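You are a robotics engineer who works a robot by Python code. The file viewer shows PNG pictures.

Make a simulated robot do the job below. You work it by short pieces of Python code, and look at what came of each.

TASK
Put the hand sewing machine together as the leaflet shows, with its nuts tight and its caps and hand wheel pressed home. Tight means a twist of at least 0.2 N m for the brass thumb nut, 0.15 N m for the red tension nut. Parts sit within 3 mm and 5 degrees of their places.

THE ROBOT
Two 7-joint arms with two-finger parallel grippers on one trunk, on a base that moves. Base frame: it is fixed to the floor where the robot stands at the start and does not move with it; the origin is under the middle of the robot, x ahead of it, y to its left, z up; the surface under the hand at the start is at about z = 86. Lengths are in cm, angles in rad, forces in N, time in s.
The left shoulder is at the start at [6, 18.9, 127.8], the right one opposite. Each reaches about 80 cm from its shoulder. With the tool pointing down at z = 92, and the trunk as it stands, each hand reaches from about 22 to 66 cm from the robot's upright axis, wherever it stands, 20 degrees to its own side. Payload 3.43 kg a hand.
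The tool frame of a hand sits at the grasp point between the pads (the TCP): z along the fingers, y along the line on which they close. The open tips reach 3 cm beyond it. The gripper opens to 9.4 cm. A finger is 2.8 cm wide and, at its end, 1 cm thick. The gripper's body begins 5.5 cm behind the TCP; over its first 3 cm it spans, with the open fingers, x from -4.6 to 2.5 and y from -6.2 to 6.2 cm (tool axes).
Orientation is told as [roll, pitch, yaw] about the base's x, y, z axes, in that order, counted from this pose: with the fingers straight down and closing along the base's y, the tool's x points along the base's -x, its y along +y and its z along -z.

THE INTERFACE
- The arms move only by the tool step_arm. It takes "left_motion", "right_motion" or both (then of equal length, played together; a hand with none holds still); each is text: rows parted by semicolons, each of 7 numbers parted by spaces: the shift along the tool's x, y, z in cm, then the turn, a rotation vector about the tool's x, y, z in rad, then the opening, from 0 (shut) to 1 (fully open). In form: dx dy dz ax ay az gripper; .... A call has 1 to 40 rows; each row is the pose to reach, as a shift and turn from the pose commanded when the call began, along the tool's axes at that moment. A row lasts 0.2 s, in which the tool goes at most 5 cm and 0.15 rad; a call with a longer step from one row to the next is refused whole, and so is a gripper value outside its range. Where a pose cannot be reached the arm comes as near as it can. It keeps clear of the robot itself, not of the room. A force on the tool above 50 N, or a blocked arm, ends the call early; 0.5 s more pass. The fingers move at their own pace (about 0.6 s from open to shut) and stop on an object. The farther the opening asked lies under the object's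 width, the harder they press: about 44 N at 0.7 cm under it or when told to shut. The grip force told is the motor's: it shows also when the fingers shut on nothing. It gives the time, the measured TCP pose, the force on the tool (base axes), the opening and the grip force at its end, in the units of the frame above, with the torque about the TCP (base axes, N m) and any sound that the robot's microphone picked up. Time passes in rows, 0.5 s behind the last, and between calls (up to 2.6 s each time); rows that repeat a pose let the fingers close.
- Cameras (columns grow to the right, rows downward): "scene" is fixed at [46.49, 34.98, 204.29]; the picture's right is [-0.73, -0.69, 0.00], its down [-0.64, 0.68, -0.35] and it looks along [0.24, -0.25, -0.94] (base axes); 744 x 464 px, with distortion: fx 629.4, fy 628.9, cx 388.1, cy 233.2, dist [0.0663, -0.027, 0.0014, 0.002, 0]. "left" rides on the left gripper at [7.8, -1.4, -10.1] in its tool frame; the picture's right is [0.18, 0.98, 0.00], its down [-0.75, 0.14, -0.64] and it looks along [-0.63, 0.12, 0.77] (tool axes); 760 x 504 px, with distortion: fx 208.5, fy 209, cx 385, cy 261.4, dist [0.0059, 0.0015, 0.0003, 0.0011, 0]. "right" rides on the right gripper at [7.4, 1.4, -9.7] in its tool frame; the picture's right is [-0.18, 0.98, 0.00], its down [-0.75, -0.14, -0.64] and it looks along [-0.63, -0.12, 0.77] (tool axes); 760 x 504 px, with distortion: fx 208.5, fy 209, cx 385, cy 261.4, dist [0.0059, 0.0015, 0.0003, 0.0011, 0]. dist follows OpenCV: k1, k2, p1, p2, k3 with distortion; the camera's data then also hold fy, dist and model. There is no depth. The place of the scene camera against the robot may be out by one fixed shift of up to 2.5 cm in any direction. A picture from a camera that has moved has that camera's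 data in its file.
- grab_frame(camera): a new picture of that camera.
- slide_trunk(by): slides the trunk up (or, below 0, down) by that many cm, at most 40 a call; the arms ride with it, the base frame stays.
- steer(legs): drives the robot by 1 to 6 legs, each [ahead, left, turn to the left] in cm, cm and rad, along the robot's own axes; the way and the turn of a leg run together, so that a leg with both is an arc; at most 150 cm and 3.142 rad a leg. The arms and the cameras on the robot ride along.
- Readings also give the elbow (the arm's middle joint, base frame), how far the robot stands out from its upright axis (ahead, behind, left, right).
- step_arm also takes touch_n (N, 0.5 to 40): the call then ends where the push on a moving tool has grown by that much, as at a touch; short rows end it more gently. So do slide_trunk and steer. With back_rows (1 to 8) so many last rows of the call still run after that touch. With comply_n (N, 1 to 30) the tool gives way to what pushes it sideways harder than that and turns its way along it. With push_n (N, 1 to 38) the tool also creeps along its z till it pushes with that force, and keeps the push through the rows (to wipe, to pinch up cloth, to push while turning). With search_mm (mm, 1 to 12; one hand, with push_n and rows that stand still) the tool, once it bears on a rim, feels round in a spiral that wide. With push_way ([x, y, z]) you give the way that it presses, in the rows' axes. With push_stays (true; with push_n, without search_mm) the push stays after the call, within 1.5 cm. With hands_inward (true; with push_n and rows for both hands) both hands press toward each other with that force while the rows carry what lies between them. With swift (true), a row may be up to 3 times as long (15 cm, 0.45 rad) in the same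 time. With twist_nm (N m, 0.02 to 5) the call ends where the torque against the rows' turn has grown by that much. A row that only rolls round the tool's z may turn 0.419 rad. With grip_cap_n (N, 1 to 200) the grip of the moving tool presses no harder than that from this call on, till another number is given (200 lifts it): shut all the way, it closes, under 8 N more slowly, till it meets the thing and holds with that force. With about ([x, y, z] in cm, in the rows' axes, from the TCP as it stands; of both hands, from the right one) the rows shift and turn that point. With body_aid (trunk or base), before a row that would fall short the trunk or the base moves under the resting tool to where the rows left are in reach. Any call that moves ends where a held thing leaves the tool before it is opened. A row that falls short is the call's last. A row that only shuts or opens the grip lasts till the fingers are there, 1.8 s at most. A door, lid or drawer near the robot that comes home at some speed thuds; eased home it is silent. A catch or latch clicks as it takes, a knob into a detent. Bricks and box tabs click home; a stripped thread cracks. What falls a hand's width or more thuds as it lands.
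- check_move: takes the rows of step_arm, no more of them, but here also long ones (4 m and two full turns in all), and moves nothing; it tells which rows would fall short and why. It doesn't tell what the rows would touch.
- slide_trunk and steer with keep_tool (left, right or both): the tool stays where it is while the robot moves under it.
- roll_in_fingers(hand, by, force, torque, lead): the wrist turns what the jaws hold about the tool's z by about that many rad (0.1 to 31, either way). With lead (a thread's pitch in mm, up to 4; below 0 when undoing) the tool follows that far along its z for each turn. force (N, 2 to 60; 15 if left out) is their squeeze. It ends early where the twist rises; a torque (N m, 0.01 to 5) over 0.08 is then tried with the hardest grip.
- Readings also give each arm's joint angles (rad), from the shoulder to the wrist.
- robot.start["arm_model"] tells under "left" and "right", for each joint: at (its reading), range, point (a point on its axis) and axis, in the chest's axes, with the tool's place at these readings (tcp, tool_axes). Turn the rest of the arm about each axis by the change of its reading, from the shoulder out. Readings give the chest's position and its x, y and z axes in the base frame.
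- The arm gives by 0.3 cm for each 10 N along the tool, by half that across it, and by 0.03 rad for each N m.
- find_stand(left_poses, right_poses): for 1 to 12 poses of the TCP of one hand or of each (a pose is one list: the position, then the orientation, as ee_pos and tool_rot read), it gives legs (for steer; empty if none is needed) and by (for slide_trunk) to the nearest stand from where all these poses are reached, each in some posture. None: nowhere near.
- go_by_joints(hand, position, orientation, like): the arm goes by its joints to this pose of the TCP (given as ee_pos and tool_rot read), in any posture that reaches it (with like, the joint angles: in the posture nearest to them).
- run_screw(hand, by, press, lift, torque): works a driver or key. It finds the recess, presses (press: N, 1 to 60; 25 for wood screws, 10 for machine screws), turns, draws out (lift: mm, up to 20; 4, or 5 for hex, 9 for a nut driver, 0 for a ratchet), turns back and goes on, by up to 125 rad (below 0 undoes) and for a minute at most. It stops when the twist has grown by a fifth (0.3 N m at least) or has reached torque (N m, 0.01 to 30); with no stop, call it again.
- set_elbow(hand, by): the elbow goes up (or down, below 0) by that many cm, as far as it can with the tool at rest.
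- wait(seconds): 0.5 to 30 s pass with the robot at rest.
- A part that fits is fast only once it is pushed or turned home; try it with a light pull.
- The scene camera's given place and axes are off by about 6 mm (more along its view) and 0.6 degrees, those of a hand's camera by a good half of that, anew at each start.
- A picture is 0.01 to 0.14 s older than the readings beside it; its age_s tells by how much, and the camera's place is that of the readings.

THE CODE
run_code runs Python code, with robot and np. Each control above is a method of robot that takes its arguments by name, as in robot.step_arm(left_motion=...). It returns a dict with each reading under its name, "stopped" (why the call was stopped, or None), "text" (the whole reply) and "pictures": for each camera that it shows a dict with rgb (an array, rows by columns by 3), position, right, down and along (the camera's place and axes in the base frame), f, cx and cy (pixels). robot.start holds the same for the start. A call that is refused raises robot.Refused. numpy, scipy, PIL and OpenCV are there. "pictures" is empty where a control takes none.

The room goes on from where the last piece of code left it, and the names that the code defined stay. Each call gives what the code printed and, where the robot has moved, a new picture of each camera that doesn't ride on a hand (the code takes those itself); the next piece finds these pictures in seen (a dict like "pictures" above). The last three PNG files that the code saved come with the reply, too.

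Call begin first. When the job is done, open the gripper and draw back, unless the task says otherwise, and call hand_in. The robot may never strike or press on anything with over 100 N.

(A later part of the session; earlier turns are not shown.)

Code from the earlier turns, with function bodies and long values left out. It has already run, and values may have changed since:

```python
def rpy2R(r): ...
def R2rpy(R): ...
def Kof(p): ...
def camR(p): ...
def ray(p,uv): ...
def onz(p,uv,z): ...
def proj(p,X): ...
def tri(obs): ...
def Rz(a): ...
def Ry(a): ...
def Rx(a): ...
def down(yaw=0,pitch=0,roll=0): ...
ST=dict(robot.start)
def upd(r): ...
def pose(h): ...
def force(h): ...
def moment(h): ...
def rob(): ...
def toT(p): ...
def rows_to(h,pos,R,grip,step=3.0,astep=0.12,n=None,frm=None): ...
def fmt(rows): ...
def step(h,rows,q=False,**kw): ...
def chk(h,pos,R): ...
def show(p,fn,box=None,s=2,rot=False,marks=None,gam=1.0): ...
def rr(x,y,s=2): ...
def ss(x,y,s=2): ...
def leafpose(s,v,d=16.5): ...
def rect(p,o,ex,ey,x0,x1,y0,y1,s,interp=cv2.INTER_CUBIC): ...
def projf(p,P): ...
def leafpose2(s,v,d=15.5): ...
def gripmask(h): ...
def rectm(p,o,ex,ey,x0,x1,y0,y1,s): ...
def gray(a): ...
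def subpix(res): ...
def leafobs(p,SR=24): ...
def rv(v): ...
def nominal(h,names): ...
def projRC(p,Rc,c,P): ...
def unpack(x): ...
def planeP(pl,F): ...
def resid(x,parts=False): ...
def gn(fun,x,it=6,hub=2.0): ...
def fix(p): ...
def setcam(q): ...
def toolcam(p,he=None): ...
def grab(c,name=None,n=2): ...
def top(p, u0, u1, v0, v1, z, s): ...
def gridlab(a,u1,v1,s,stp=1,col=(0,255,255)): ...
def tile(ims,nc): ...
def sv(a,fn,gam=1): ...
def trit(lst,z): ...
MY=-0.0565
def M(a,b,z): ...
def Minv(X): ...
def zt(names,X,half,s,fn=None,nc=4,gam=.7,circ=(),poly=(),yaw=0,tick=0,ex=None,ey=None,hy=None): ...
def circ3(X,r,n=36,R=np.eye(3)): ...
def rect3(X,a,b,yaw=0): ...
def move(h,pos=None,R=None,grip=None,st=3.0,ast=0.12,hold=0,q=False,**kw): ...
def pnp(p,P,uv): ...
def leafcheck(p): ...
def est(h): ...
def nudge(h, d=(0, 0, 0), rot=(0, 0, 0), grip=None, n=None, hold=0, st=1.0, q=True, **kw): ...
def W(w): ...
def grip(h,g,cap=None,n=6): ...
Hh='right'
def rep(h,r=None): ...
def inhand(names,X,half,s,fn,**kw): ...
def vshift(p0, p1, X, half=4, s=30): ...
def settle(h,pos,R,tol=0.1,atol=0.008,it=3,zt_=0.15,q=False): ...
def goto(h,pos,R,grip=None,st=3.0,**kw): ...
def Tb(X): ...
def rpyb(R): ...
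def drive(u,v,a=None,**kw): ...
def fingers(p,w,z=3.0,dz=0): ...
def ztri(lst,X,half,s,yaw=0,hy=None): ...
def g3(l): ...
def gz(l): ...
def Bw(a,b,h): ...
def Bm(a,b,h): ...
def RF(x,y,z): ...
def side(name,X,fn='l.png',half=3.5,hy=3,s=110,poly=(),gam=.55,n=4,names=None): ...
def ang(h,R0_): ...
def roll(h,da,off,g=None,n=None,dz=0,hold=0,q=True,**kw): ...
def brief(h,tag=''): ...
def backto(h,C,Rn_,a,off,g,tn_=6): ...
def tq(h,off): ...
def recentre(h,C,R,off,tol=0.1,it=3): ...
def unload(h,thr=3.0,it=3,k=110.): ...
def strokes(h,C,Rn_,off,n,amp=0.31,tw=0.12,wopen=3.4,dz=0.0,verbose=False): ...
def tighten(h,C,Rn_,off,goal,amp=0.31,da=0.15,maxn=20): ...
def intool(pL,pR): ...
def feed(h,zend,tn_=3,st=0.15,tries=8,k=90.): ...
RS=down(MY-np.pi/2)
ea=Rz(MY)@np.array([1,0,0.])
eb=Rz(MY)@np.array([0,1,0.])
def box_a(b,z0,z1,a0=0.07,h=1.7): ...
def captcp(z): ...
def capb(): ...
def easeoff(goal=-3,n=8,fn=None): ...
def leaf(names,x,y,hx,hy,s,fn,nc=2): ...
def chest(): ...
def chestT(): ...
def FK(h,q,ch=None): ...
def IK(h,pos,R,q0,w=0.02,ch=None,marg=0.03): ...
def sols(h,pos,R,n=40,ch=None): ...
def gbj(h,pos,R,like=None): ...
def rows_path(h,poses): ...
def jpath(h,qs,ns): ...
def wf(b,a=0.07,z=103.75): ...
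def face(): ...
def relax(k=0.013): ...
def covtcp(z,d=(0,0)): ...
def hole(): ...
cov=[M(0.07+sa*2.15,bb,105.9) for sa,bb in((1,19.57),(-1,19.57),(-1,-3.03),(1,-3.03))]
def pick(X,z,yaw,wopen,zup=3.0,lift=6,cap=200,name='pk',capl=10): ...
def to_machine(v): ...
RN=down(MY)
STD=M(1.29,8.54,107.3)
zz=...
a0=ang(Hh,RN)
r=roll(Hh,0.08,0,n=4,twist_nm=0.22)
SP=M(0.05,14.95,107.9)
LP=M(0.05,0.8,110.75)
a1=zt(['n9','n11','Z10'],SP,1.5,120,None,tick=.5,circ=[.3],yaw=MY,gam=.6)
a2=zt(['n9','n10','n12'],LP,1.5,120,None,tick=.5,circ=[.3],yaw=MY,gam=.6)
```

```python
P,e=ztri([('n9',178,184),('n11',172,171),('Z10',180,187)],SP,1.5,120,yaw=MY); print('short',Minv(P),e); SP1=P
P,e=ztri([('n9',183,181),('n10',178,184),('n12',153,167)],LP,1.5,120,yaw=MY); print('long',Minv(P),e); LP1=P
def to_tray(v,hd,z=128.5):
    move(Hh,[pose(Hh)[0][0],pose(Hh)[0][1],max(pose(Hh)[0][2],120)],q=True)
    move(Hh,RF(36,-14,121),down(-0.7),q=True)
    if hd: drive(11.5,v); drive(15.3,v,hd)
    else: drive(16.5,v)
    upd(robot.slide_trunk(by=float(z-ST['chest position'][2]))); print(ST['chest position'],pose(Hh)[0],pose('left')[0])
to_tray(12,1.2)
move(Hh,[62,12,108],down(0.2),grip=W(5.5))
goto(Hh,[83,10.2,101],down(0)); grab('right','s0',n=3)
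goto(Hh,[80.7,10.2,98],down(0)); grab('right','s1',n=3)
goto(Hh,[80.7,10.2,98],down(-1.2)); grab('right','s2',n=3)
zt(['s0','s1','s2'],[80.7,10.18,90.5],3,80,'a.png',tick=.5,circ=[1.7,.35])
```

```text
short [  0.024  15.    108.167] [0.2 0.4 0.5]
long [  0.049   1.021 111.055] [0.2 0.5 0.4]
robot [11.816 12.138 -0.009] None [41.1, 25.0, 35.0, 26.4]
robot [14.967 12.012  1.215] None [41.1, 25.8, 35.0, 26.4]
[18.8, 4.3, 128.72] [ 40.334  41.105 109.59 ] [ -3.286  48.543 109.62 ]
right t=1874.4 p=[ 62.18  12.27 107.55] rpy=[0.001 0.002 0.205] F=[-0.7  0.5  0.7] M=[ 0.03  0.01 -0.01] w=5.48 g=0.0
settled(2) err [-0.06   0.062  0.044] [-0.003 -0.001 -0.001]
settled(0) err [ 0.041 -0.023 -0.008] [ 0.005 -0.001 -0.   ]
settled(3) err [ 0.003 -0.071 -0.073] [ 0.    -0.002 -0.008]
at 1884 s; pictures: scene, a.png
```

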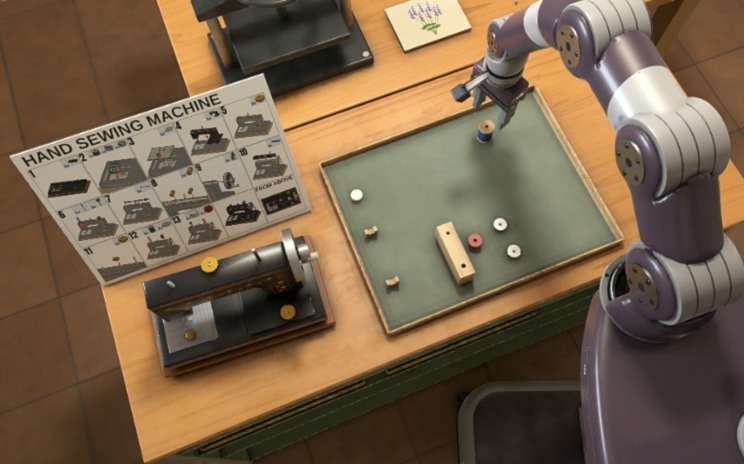

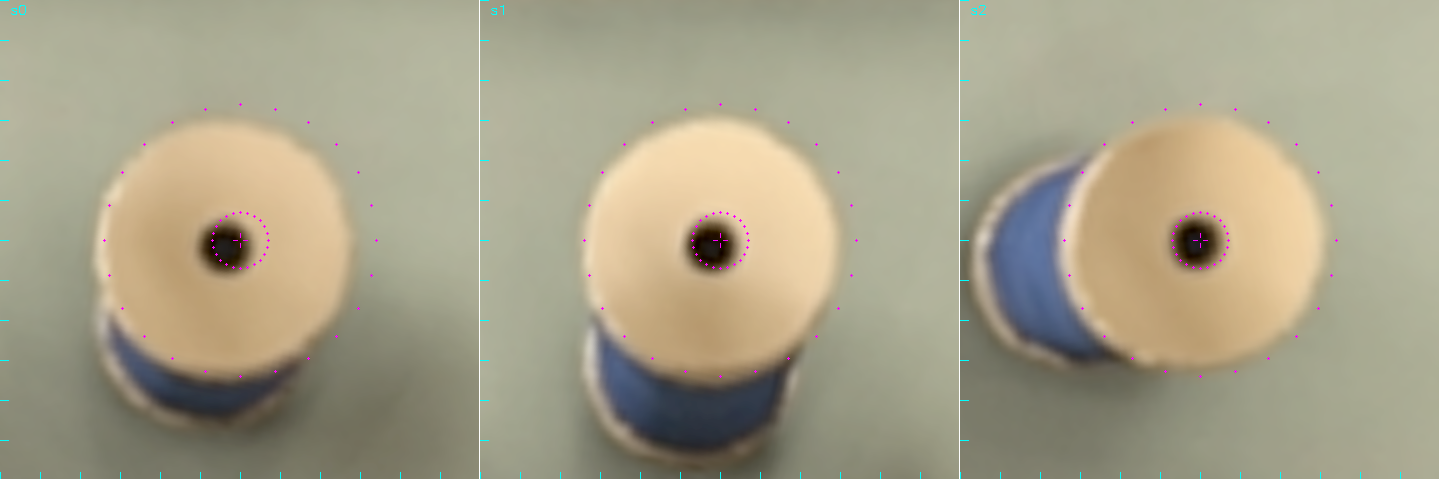

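```python
P,e=ztri([('s0',226,247),('s1',231,246),('s2',236,241)],[80.7,10.18,90.5],3,80); print(P,e)
pg=pick(P,P[2]+0.65,0,4.8,zup=3.8,lift=7,name='s3')
zs=pg[2]-P[2]; zsb=pg[2]-86.34; print(zs,zsb)
inhand(['s30','s31','s32'],[0,0,zs],2.6,95,'a.png',tick=.5,circ=[1.6,.33],hy=3.6)
```

```text
[80.626 10.308 90.565] [0.6 0.3 0.8]
settled(2) err [-0.015  0.063  0.027] [ 0.    -0.001 -0.002]
z [80.53 10.26 91.41] F [-0.7 -0.3  0.2] M [-0.01 -0.02 -0.01] 
z [80.45 10.32 91.11] F [ 0.3  0.1 -0.5] M [-0.    0.01 -0.01] 
settled(3) err [ 0.001 -0.078 -0.03 ] [-0.    -0.001  0.006]
right t=1896.0 p=[80.55 10.27 91.22] rpy=[-0.002  0.001  0.006] F=[-1.3  0.2  1.2] M=[0.01 0.02 0.02] w=3.09 g=12.7
right t=1896.7 p=[80.56 10.29 91.22] rpy=[0.    0.003 0.005] F=[-0.2 -0.5  2.2] M=[0.03 0.04 0.07] w=3.03 g=42.8
gripped at [80.571 10.311 91.132] [-0.     0.003  0.005]
right t=1898.6 p=[80.46 10.41 98.11] rpy=[0.    0.003 0.005] F=[-0.5 -0.1  0. ] M=[ 0.02 -0.02  0.01] w=3.03 g=43.5
0.5676482765332906 4.792331260286474
at 1899 s; pictures: scene, a.png
```

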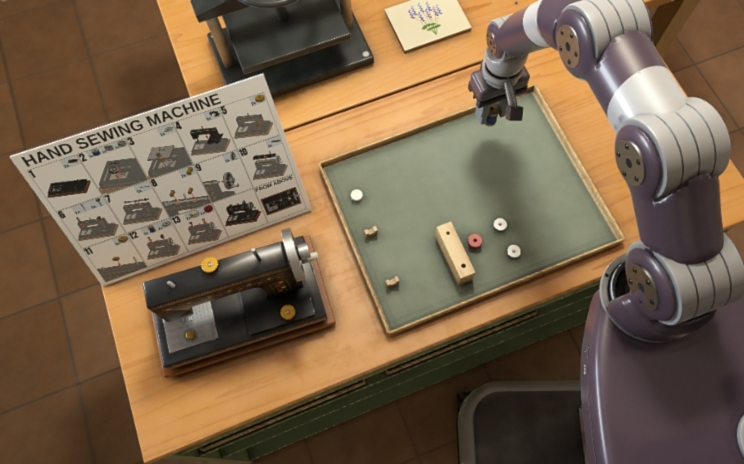

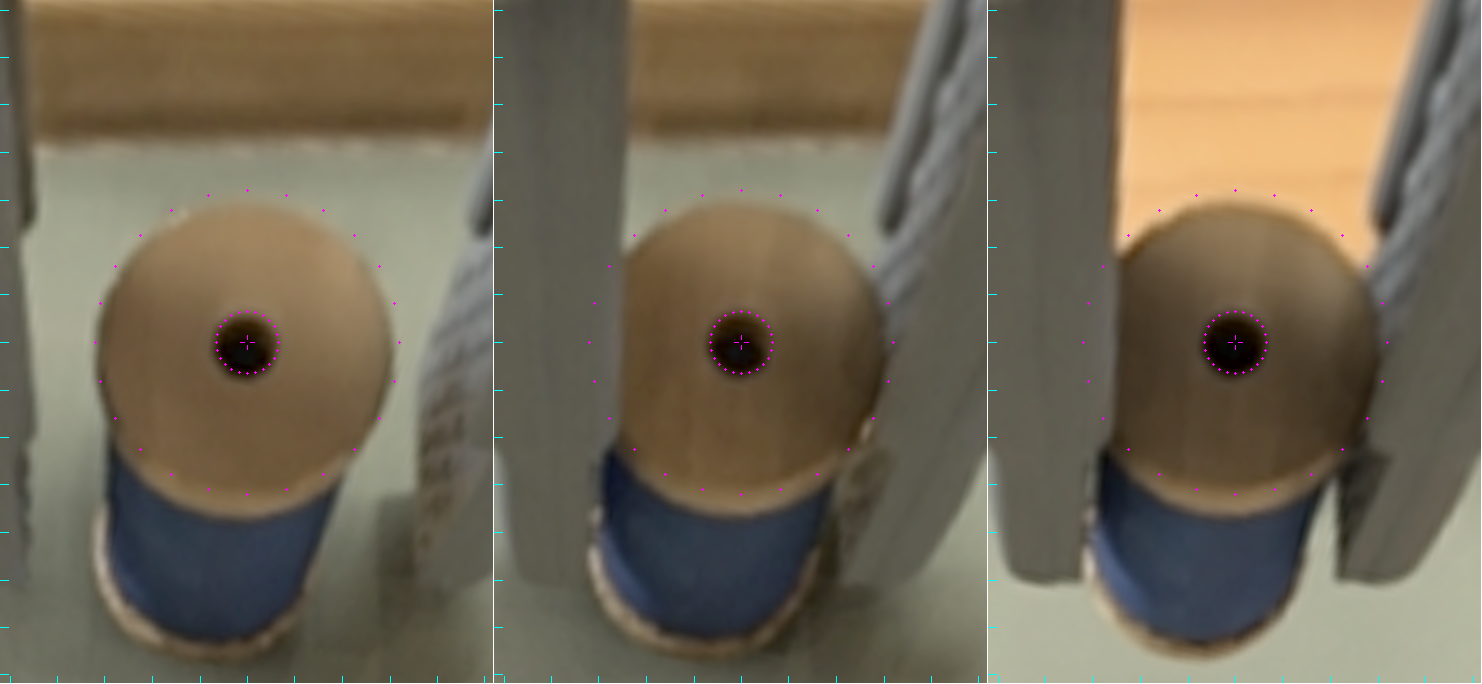

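```python
to_machine(66)
LP=M(0.05,1.02,111.0)
def tcpfor(X,off,R,z): return np.array([*(np.array(X)-R@np.array(off))[:2],z])
def at(off):
    p,R=est(Hh); return Minv(p+R@np.array(off))
SO=[0.03,0.01,4.79]
move(Hh,tcpfor(LP,SO,RS,120),RS,q=True)
goto(Hh,tcpfor(LP,SO,RS,118.5),RS); grab('right','s4',n=3)
goto(Hh,tcpfor(LP,SO,RS,116.5),RS,tol=0.06,atol=0.005); grab('right','s5',n=3); print(at(SO))
move('left',[48,84,116],down(-0.2),q=True); move('left',[50,78,110],down(0.0),q=True)
grab('left','s5l',n=4)
zt(['s4','s5'],LP,2.5,130,'a.png',tick=.5,circ=[.3],yaw=MY-np.pi/2,gam=.6)
p,R=est(Hh)
side('s5l',LP,'l.png',names=['s5l'],half=5,hy=6,s=80,poly=[circ3(LP,.3),circ3(p+R@np.array(SO),1.55)])
```

```text
robot [11.477 12.221  0.002] None [40.9, 25.5, 34.9, 26.4]
robot [16.714 65.659 -0.007] None [41.3, 25.6, 35.0, 26.4]
right t=1916.3 p=[ 52.49  51.68 121.57] rpy=[-0.002  0.003 -0.709] F=[-0.3  0.6 -0.6] M=[0.04 0.05 0.  ] w=3.03 g=43.3
settled(1) err [-0.06   0.004  0.044] [-0.007 -0.     0.   ]
settled(1) err [ 0.016  0.034 -0.057] [ 0.001 -0.002  0.001]
[  0.075   1.058 111.653]
at 1924 s; pictures: scene, a.png, l.png
```

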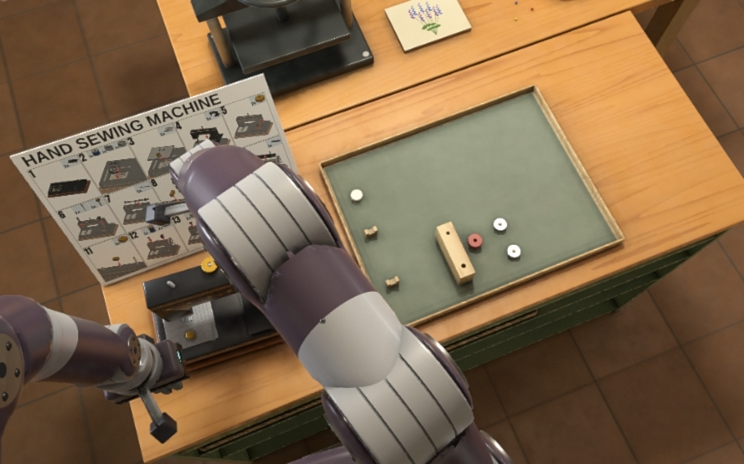

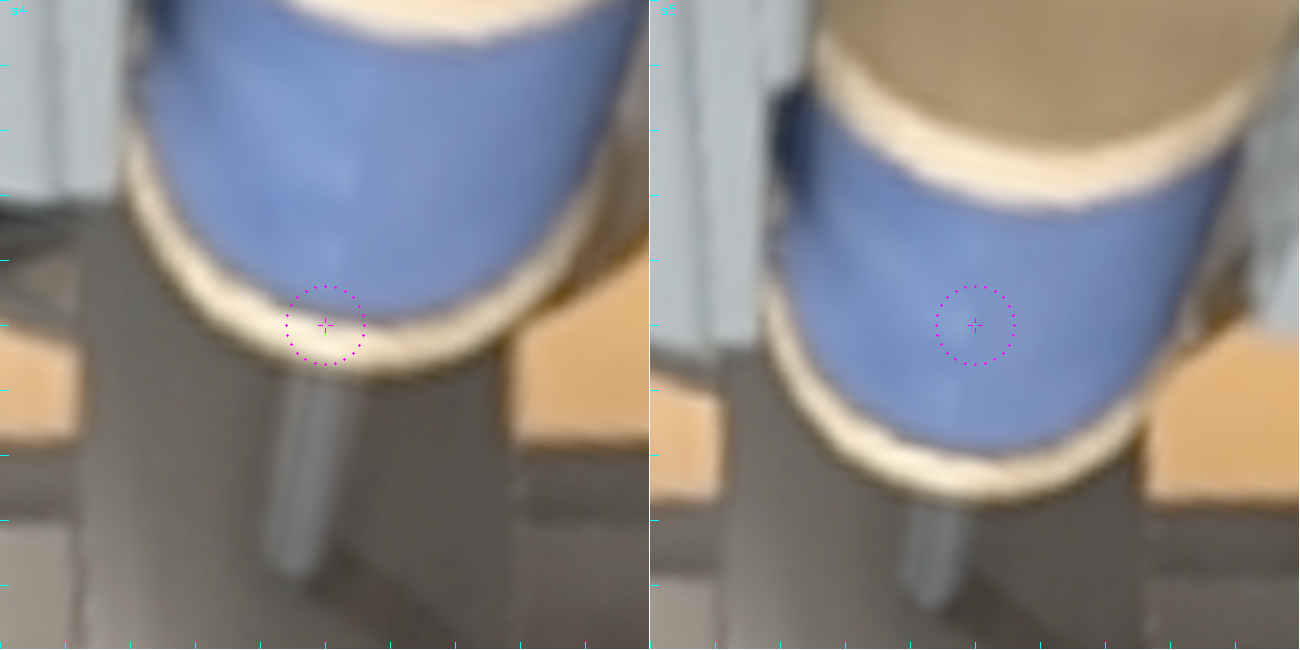

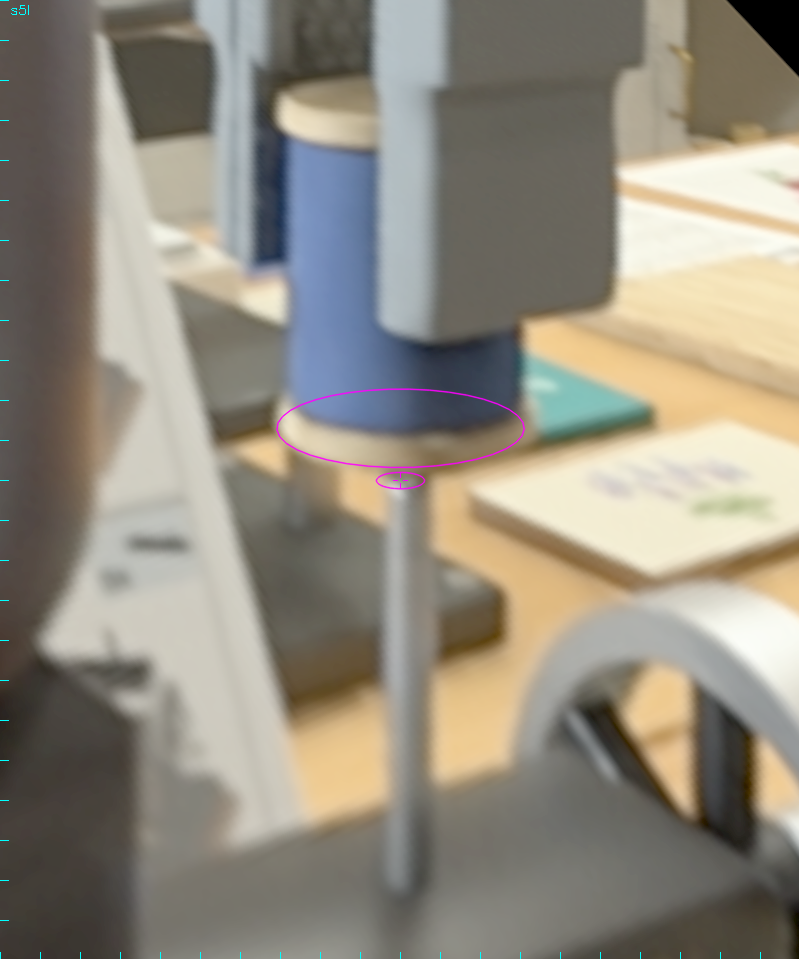

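```python
def slide(zend,tn_=2.5,st=0.12,tries=6,zstop=None):
    for i in range(tries):
        ok=feed(Hh,zend,tn_=tn_,st=st,tries=3); f=force(Hh); p=est(Hh)[0]
        if ok or (zstop is not None and p[2]<zstop): return True
        if np.linalg.norm(f[:2])<1.3 and i>0 and abs(p[2]-zl)<0.1: return False
        zl=p[2]
        nudge(Hh,np.array([f[0],f[1],0])*0.02,hold=1)
    return False
print(slide(110.55,zstop=110.85),at(SO))
grab('left','s6l',n=3)
p,R=est(Hh)
side('s6l',LP,'l.png',names=['s6l'],half=5,hy=6,s=80,poly=[circ3(LP,.3),circ3(p+R@np.array(SO),1.55)])
```

```text
right t=1926.0 p=[ 64.13  60.42 115.98] rpy=[ 0.001  0.001 -1.628] F=[-0.5 -0.7 -0.7] M=[ 0.02 -0.    0.02] w=3.03 g=43.4 | stopped in row 7 (right hand): the force on the tool changed by as much as was asked; the commanded pose now lies on the row's line, as far along as the tool got
z [ 64.05  60.34 115.92] F [-0.5 -0.7 -0.7] M [ 0.02 -0.    0.02] stop
right t=1927.5 p=[ 64.13  60.41 115.98] rpy=[ 0.001  0.001 -1.628] F=[ 0.5  0.4 -0.2] M=[-0.02 -0.04 -0.01] w=3.03 g=43.2 | stopped in row 2 (right hand): the force on the tool changed by as much as was asked; the commanded pose now lies on the row's line, as far along as the tool got
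z [ 64.05  60.33 115.92] F [ 0.5  0.4 -0.2] M [-0.02 -0.04 -0.01] stop
False [  0.088   1.156 111.131]
at 1927 s; pictures: scene, l.png
```

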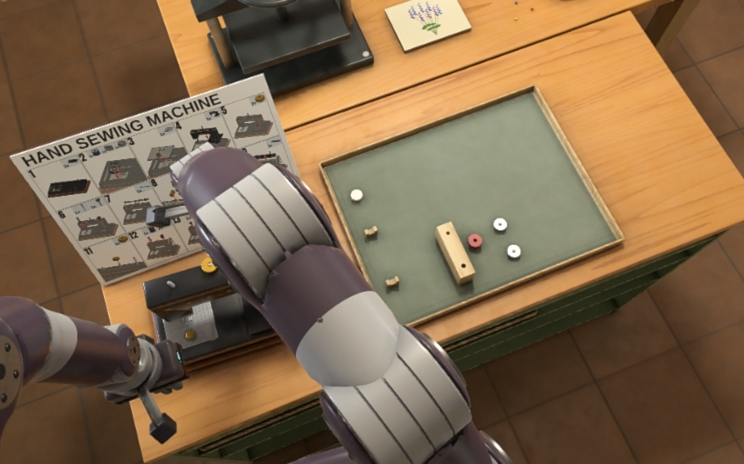

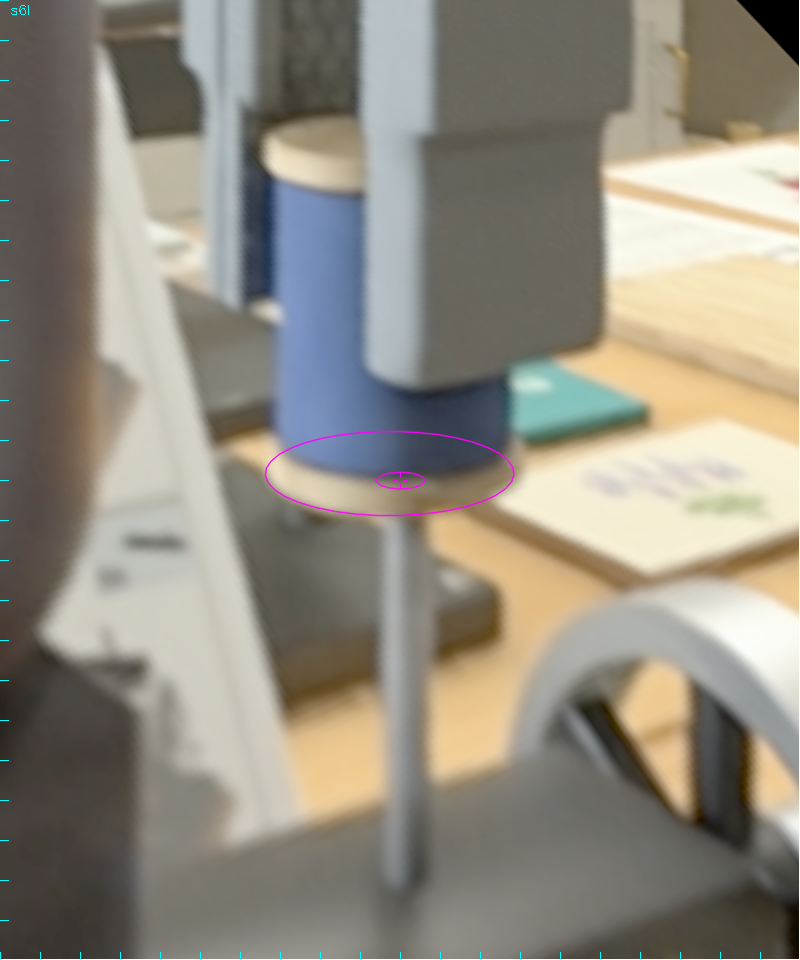

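```python
nudge(Hh,-0.13*eb-0.03*ea+[0,0,0.05],hold=1); print(at(SO))
ok=slide(110.55,zstop=110.85); print(ok,at(SO))
if not ok and at(SO)[2]>110.7:
    r=step(Hh,[[0,0,0,0,0,0,0]]*5,push_n=4,search_mm=2); print(at(SO))
grab('left','s7l',n=3)
p,R=est(Hh)
side('s7l',LP,'l.png',names=['s7l'],half=5,hy=6.5,s=80,poly=[circ3(LP,.3),circ3(p+R@np.array(SO),1.55)])
```

```text
[  0.138   0.894 111.068]
right t=1929.0 p=[ 64.04  60.09 116.01] rpy=[ 0.001  0.001 -1.628] F=[-0.3 -0.7 -0.6] M=[-0.02  0.01  0.02] w=3.03 g=43.1 | stopped in row 2 (right hand): the force on the tool changed by as much as was asked; the commanded pose now lies on the row's line, as far along as the tool got
z [ 64.    60.13 115.96] F [-0.3 -0.7 -0.6] M [-0.02  0.01  0.02] stop
right t=1930.5 p=[ 63.88  60.12 115.86] rpy=[ 0.001  0.001 -1.628] F=[ 0.7 -1.7 -0.1] M=[-0.01  0.02  0.  ] w=3.03 g=43.3 | stopped in row 2 (right hand): the force on the tool changed by as much as was asked; the commanded pose now lies on the row's line, as far along as the tool got
z [ 63.89  60.15 115.88] F [ 0.7 -1.7 -0.1] M [-0.01  0.02  0.  ] stop
right t=1931.9 p=[ 63.92  60.05 115.92] rpy=[ 0.001  0.001 -1.628] F=[1.1 0.2 1.1] M=[ 0.06 -0.01  0.  ] w=3.03 g=43.7 | stopped in row 2 (right hand): the force on the tool changed by as much as was asked; the commanded pose now lies on the row's line, as far along as the tool got
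z [ 63.89  60.02 115.84] F [1.1 0.2 1.1] M [ 0.06 -0.01  0.  ] stop
False [ -0.052   0.829 111.053]
right t=1956.2 p=[ 63.99  60.17 110.86] rpy=[-0.003 -0.001 -1.609] F=[ 0.  -1.7  3.5] M=[-0.06 -0.07 -0.03] w=3.02 g=43.6 | the right tool went since the first touch: [0.07, 0.05, 0.0]
[ -0.01    0.94  106.033]
at 1956 s; pictures: scene, l.png
```

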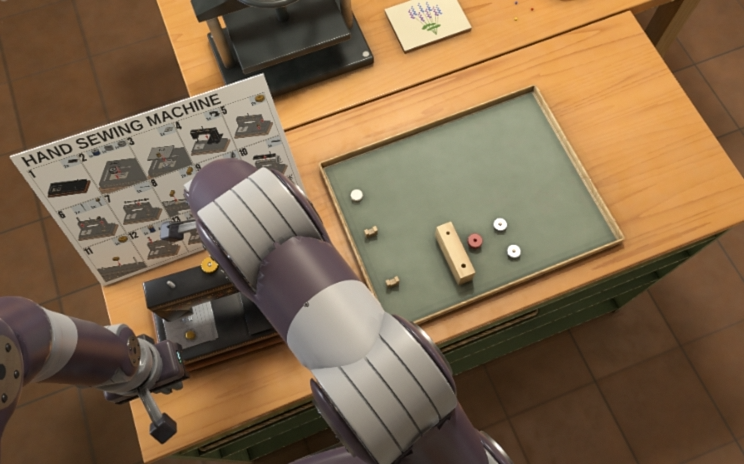

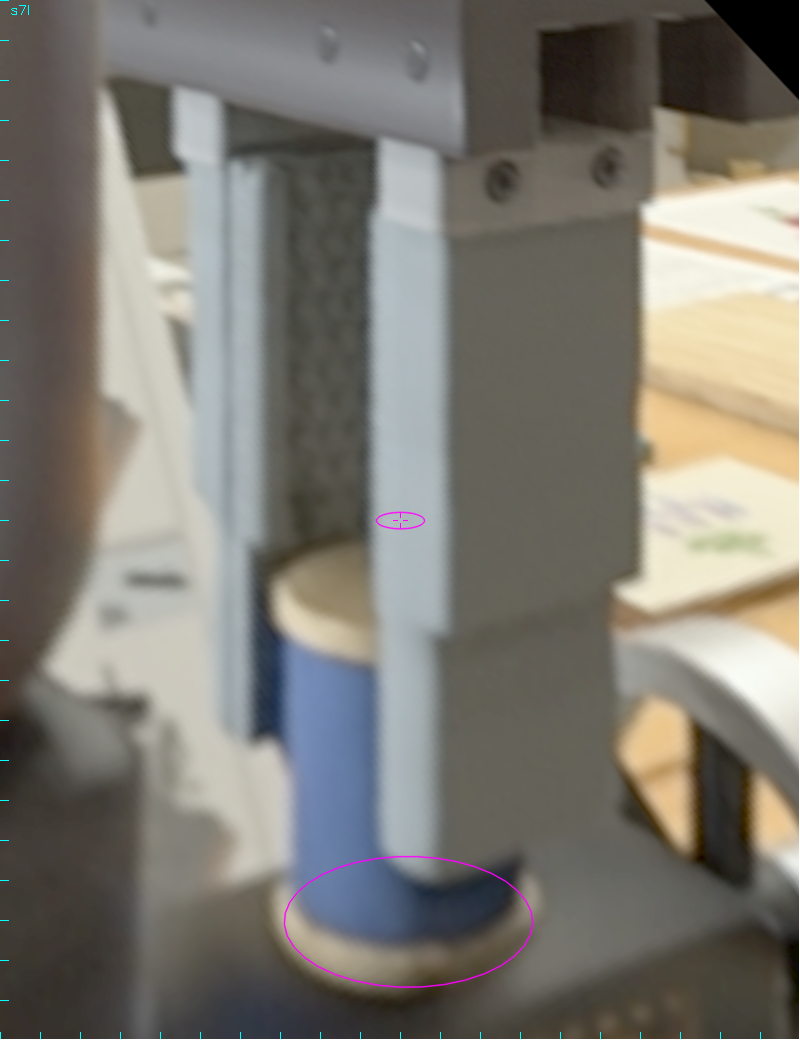

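```python
f=force(Hh); nudge(Hh,[f[0]*0.012,f[1]*0.012,0.06],hold=1)
grip(Hh,W(4.4),n=4)
nudge(Hh,[0,0,7],st=1.2,hold=2); rep(Hh)
grab('left','s8l',n=3); grab('right','s8',n=3)
side('s8l',M(0.05,1.0,108),'l.png',names=['s8l'],half=5,hy=5,s=90,poly=[circ3(M(0.02,0.97,111.05),.3),circ3(M(0.02,0.97,105.85),1.57),circ3(M(0.02,0.97,110.07),1.57)])
zt(['s8'],M(0.02,0.97,111.05),2.5,130,'a.png',tick=.5,circ=[.3],yaw=MY,gam=.6)
```

```text
right t=1958.0 p=[ 64.09  60.09 110.69] rpy=[-0.004 -0.005 -1.626] F=[ 0.  -0.3  0.2] M=[-0.02  0.01 -0.02] w=4.39 g=0.0
right t=1959.9 p=[ 64.24  60.17 117.66] rpy=[-0.004 -0.005 -1.626] F=[-0.6 -0.4  0.1] M=[-0.04  0.03 -0.01] w=4.39 g=0.0
at 1960 s; pictures: scene, l.png, a.png
```

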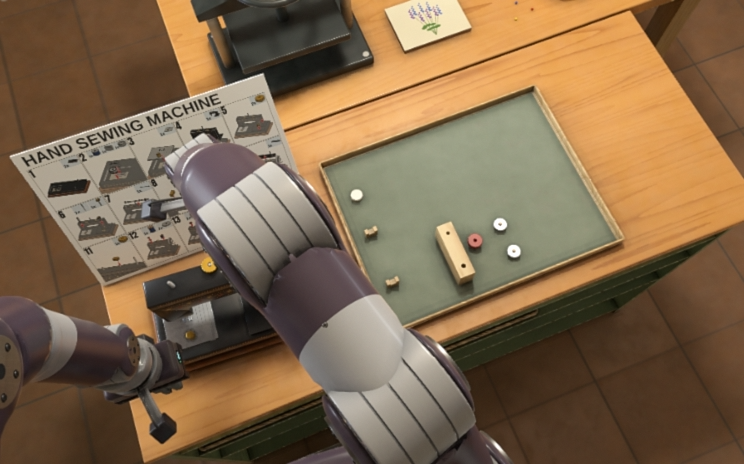

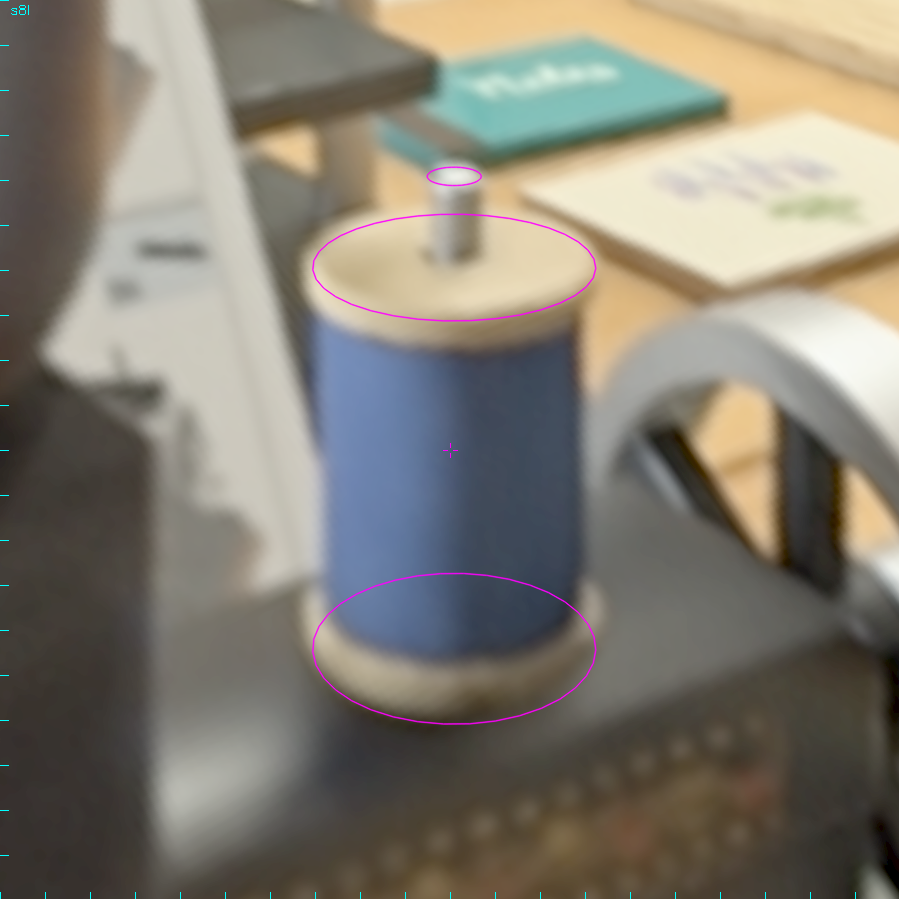

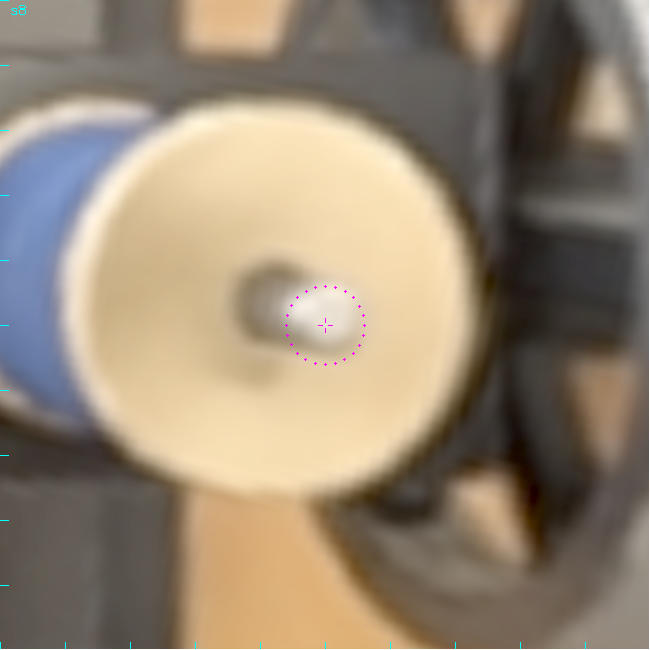

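```python
move('left',[47,84,118],down(0.1),q=True); move('left',RF(27.5,30,122),down(0),q=True)
leaf(['W0R','W3','Z8','Z10'],-4.5,10,9,4.6,42,'b.png')
to_tray(34,0)
move(Hh,[58,16,106],down(0),grip=W(5))
goto(Hh,[62,15.6,98],down(0)); grab('right','d0',n=3)
goto(Hh,[56,15.6,95],down(0)); grab('right','d1',n=3)
goto(Hh,[58,9,94.5],down(-1.57)); grab('right','d2',n=3)
goto(Hh,[58,17,95],down(1.2)); grab('right','d3',n=3)
a1=zt(['d0','d1','d2','d3'],[61.14,15.68,87.5],2.2,88,None,tick=.5,circ=[1.3,.3])
a2=zt(['d0','d1','d2','d3'],[55.14,15.57,87.5],2.2,88,None,tick=.5,circ=[1.3,.3])
sv(np.vstack([a1,a2]),'a.png')
```

```text
robot [16.749 34.433 -0.012] None [41.4, 26.0, 34.5, 26.3]
[29.93, 23.53, 128.74] [ 53.     19.681 109.85 ] [ 44.56   63.583 110.86 ]
right t=1972.8 p=[ 58.02  16.1  105.96] rpy=[-0.001  0.003  0.003] F=[-0.   1.  -0.4] M=[ 0.    0.04 -0.01] w=5.0 g=0.1
settled(3) err [0.032 0.06  0.031] [-0.006  0.001 -0.001]
settled(1) err [-0.007  0.075 -0.03 ] [ 0.004 -0.    -0.001]
settled(2) err [-0.052  0.059 -0.099] [ 0.     0.001 -0.001]
settled(2) err [ 0.021  0.002 -0.054] [-0.002  0.002  0.001]
at 1989 s; pictures: scene, b.png, a.png
```

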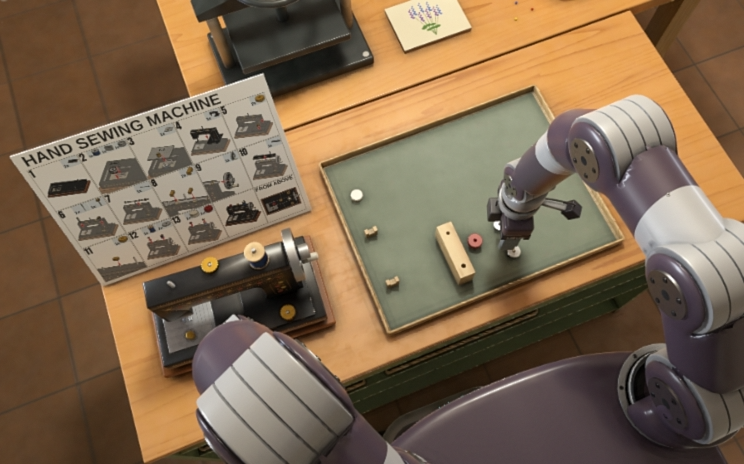

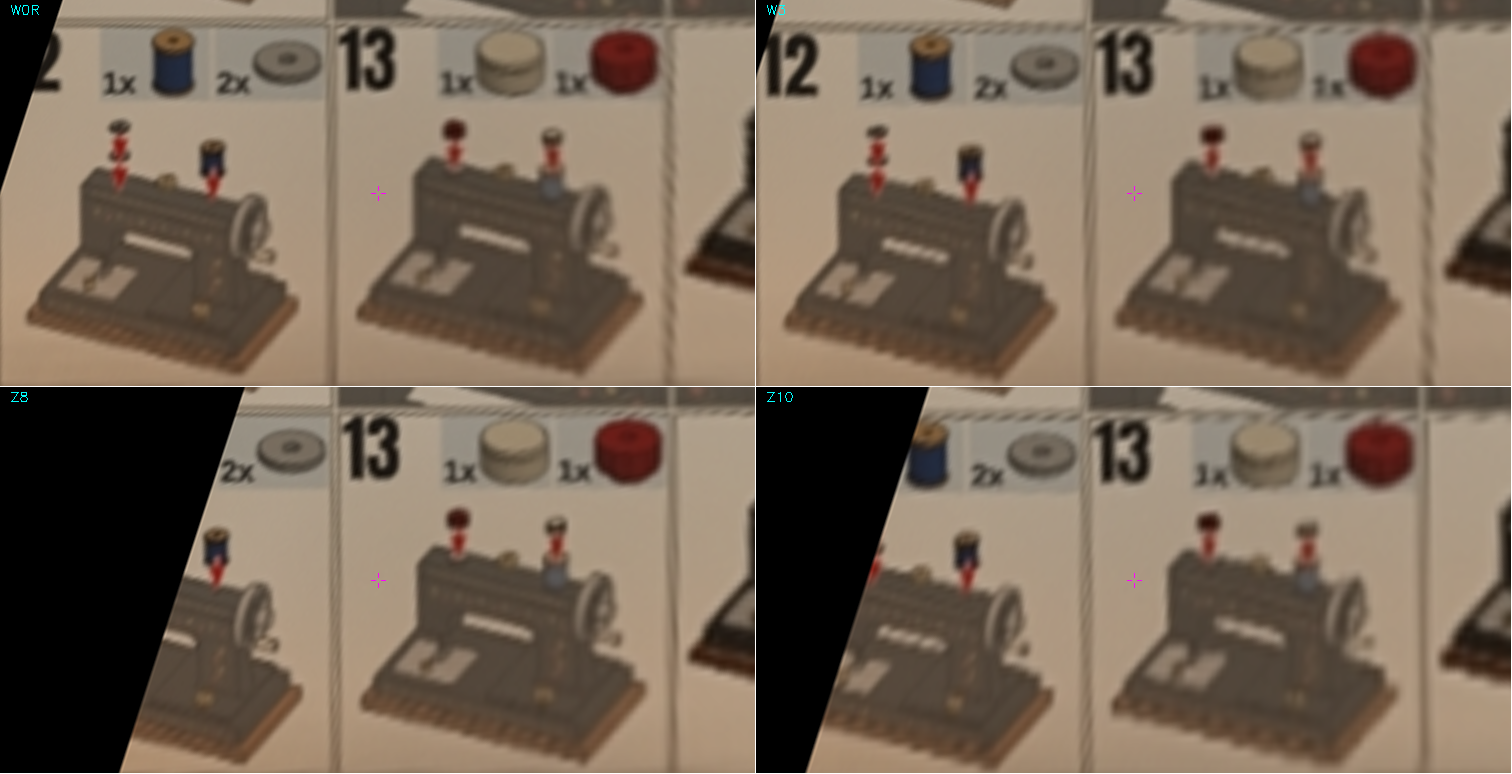

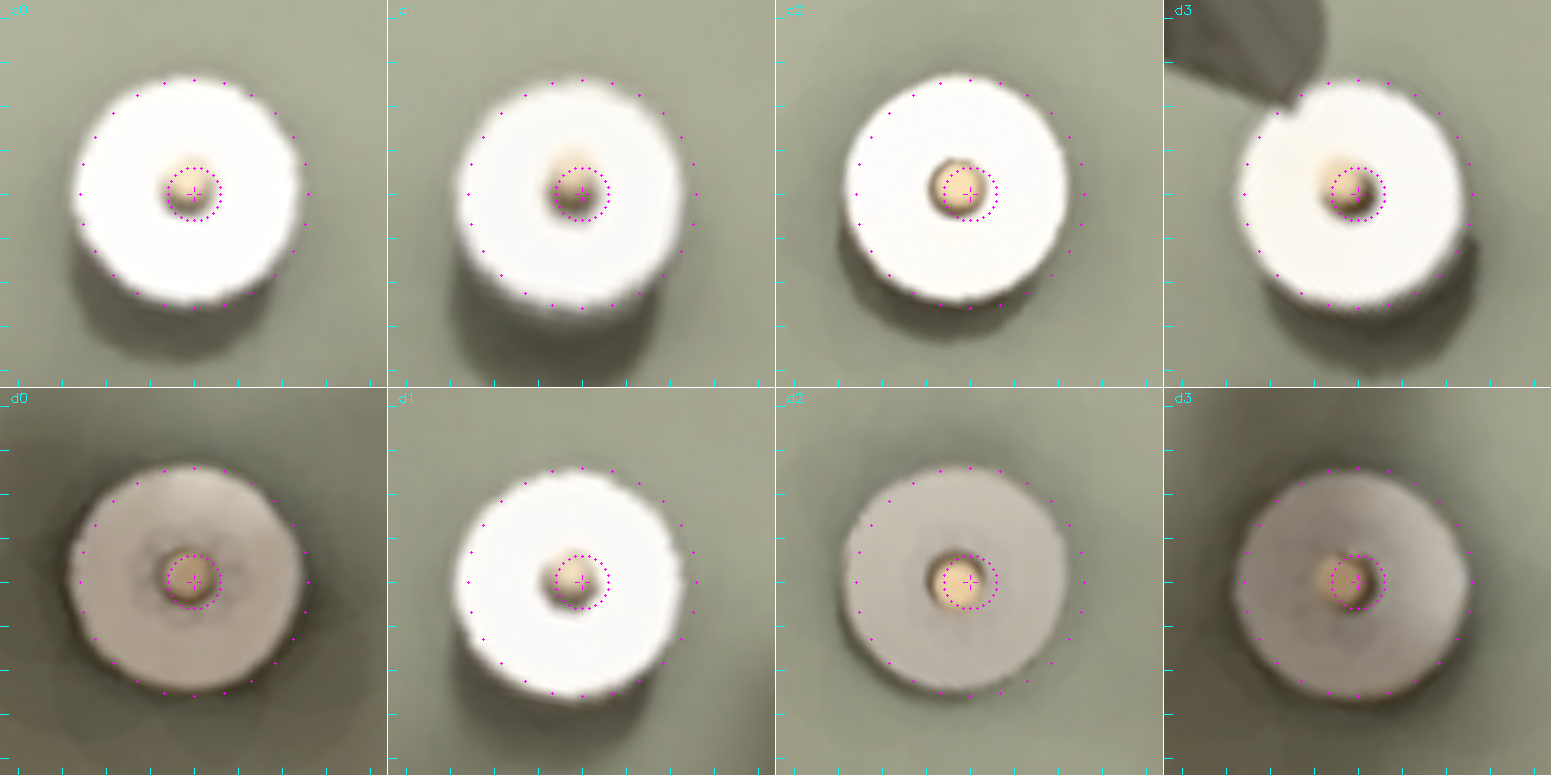

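```python
D1,e=ztri([('d0',186,191),('d1',570-388,192),('d2',957-776,188),('d3',1351-1164,195)],[61.14,15.68,87.5],2.2,88); print(D1,e)
D2,e=ztri([('d0',186,577-388),('d1',568-388,584-388),('d2',955-776,577-388),('d3',1351-1164,584-388)],[55.14,15.57,87.5],2.2,88); print(D2,e)
move(Hh,[54,8,97],down(0.9),q=True)
goto(Hh,[53.5,3,92],down(0.6)); grab('right','d4',n=4)
a1=side('d4',D1,None,names=['d4'],half=2.5,hy=2,s=150,poly=[circ3(D1,1.3),circ3(D1-[0,0,.4],1.3)],gam=.9)
a2=side('d4',D2,None,names=['d4'],half=2.5,hy=2,s=150,poly=[circ3(D2,1.3),circ3(D2-[0,0,.4],1.3)],gam=.9)
RD=np.array([59.63,21.8,88.2])
a3=side('d4',RD,None,names=['d4'],half=2.5,hy=2,s=150,poly=[circ3(RD,1.4),circ3([RD[0],RD[1],86.34],1.4)],gam=.9)
sv(tile([a1,a2,a3],2),'a.png')
```

```text
[61.2   15.793 87.407] [0.3 0.2 0.5 0.4]
[55.163 15.693 87.364] [0.8 0.2 0.5 0.5]
settled(3) err [ 0.093 -0.009 -0.022] [-0.001  0.001  0.005]
at 1994 s; pictures: scene, a.png
```

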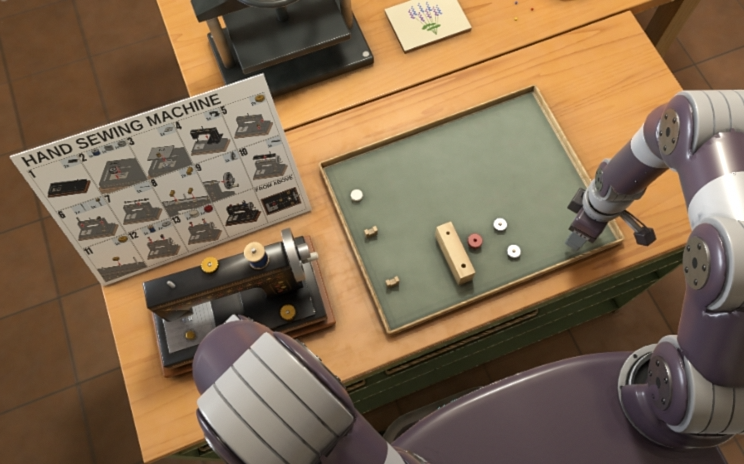

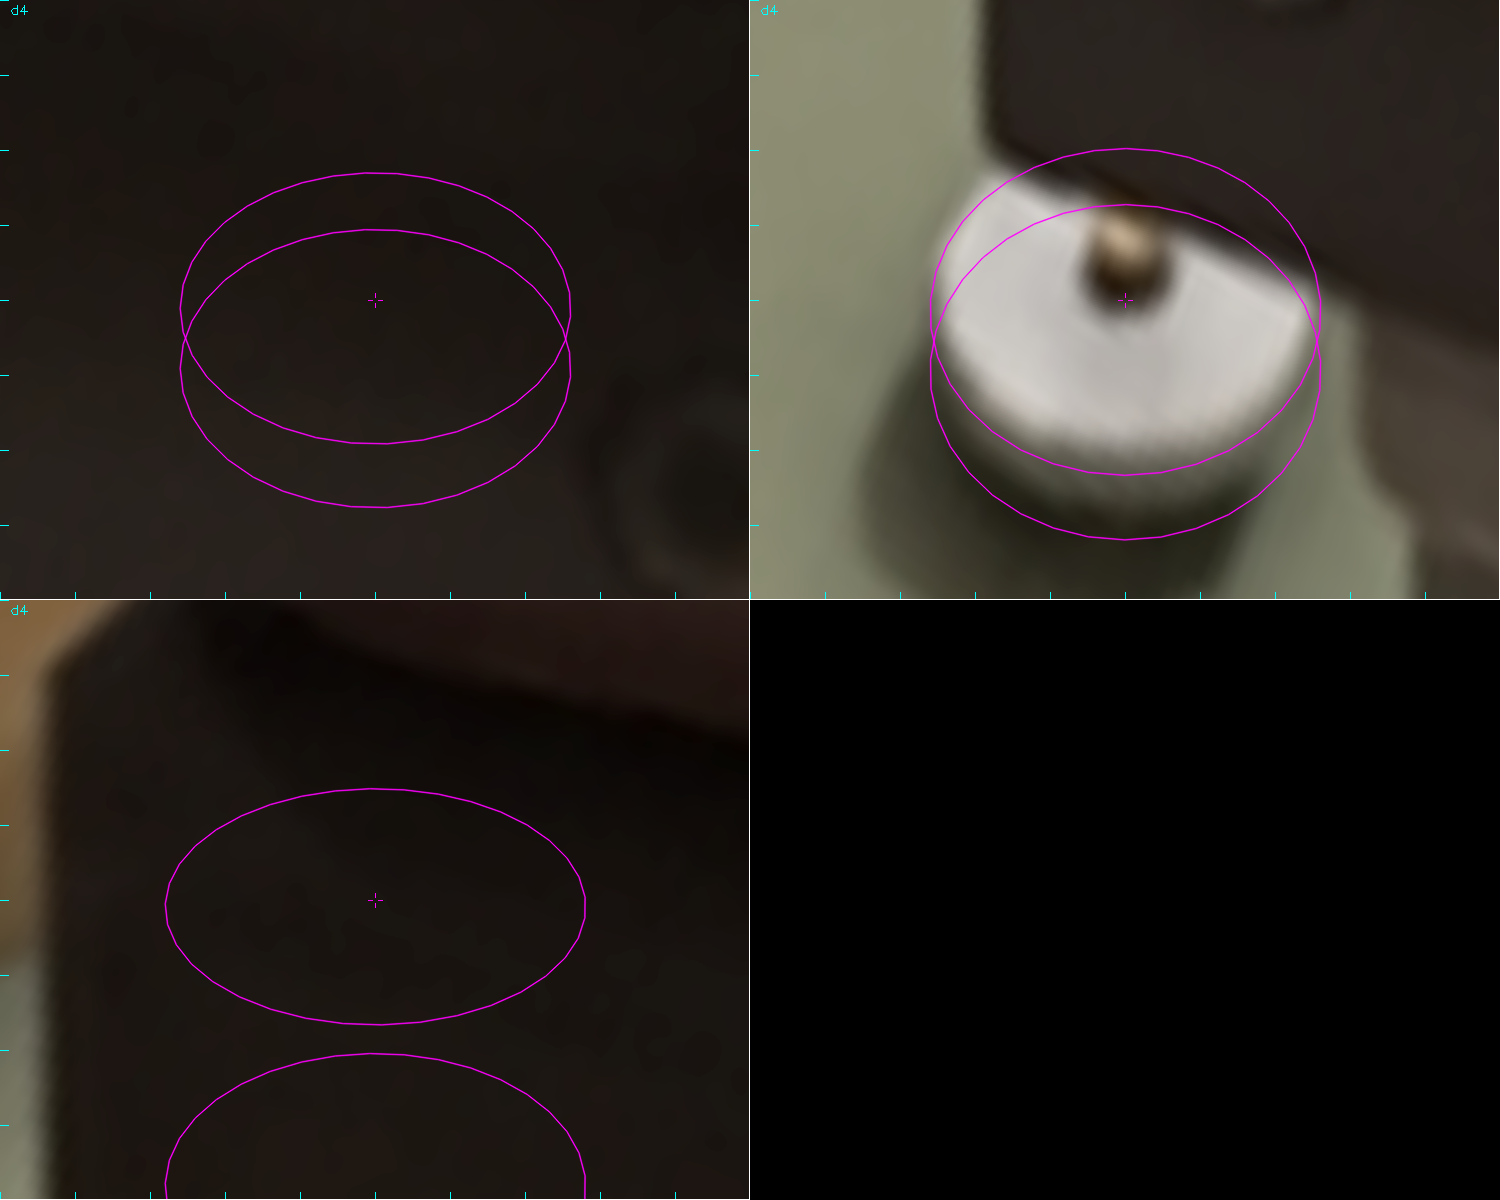

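```python
move(Hh,[55,6,98],down(0.4),q=True); move(Hh,[61,15,98],down(0),q=True)
pg=pick([61.19,15.78],89.9,0,3.8,zup=2.0,lift=5,name='d5',cap=20)
zd=pg[2]-87.5; print(zd)
inhand(['d50','d51','d52'],[0,0,zd],2.2,110,'a.png',tick=.5,circ=[1.3,.35])
```

```text
settled(3) err [-0.013  0.086 -0.039] [ 0.002 -0.    -0.002]
z [61.18 15.85 89.83] F [-0.9 -0.7 -0.3] M [-0.    0.03 -0.05] 
settled(0) err [-0.009  0.07  -0.07 ] [ 0.001  0.    -0.002]
right t=2003.5 p=[61.21 15.82 89.96] rpy=[-0.001 -0.002  0.001] F=[ 0.5 -0.3 -0.7] M=[-0.02 -0.01  0.  ] w=2.53 g=9.8
right t=2004.2 p=[61.21 15.83 89.94] rpy=[ 0.    -0.003 -0.002] F=[ 0.8 -1.9  1.6] M=[-0.05 -0.    0.02] w=2.5 g=16.8
gripped at [61.167 15.842 89.905] [-0.002 -0.003 -0.002]
right t=2005.7 p=[61.25 15.95 94.91] rpy=[-0.003 -0.002 -0.001] F=[-1.3  0.  -0.5] M=[-0.01 -0.02  0.  ] w=2.5 g=16.9
2.4050078277913656
at 2006 s; pictures: scene, a.png
```

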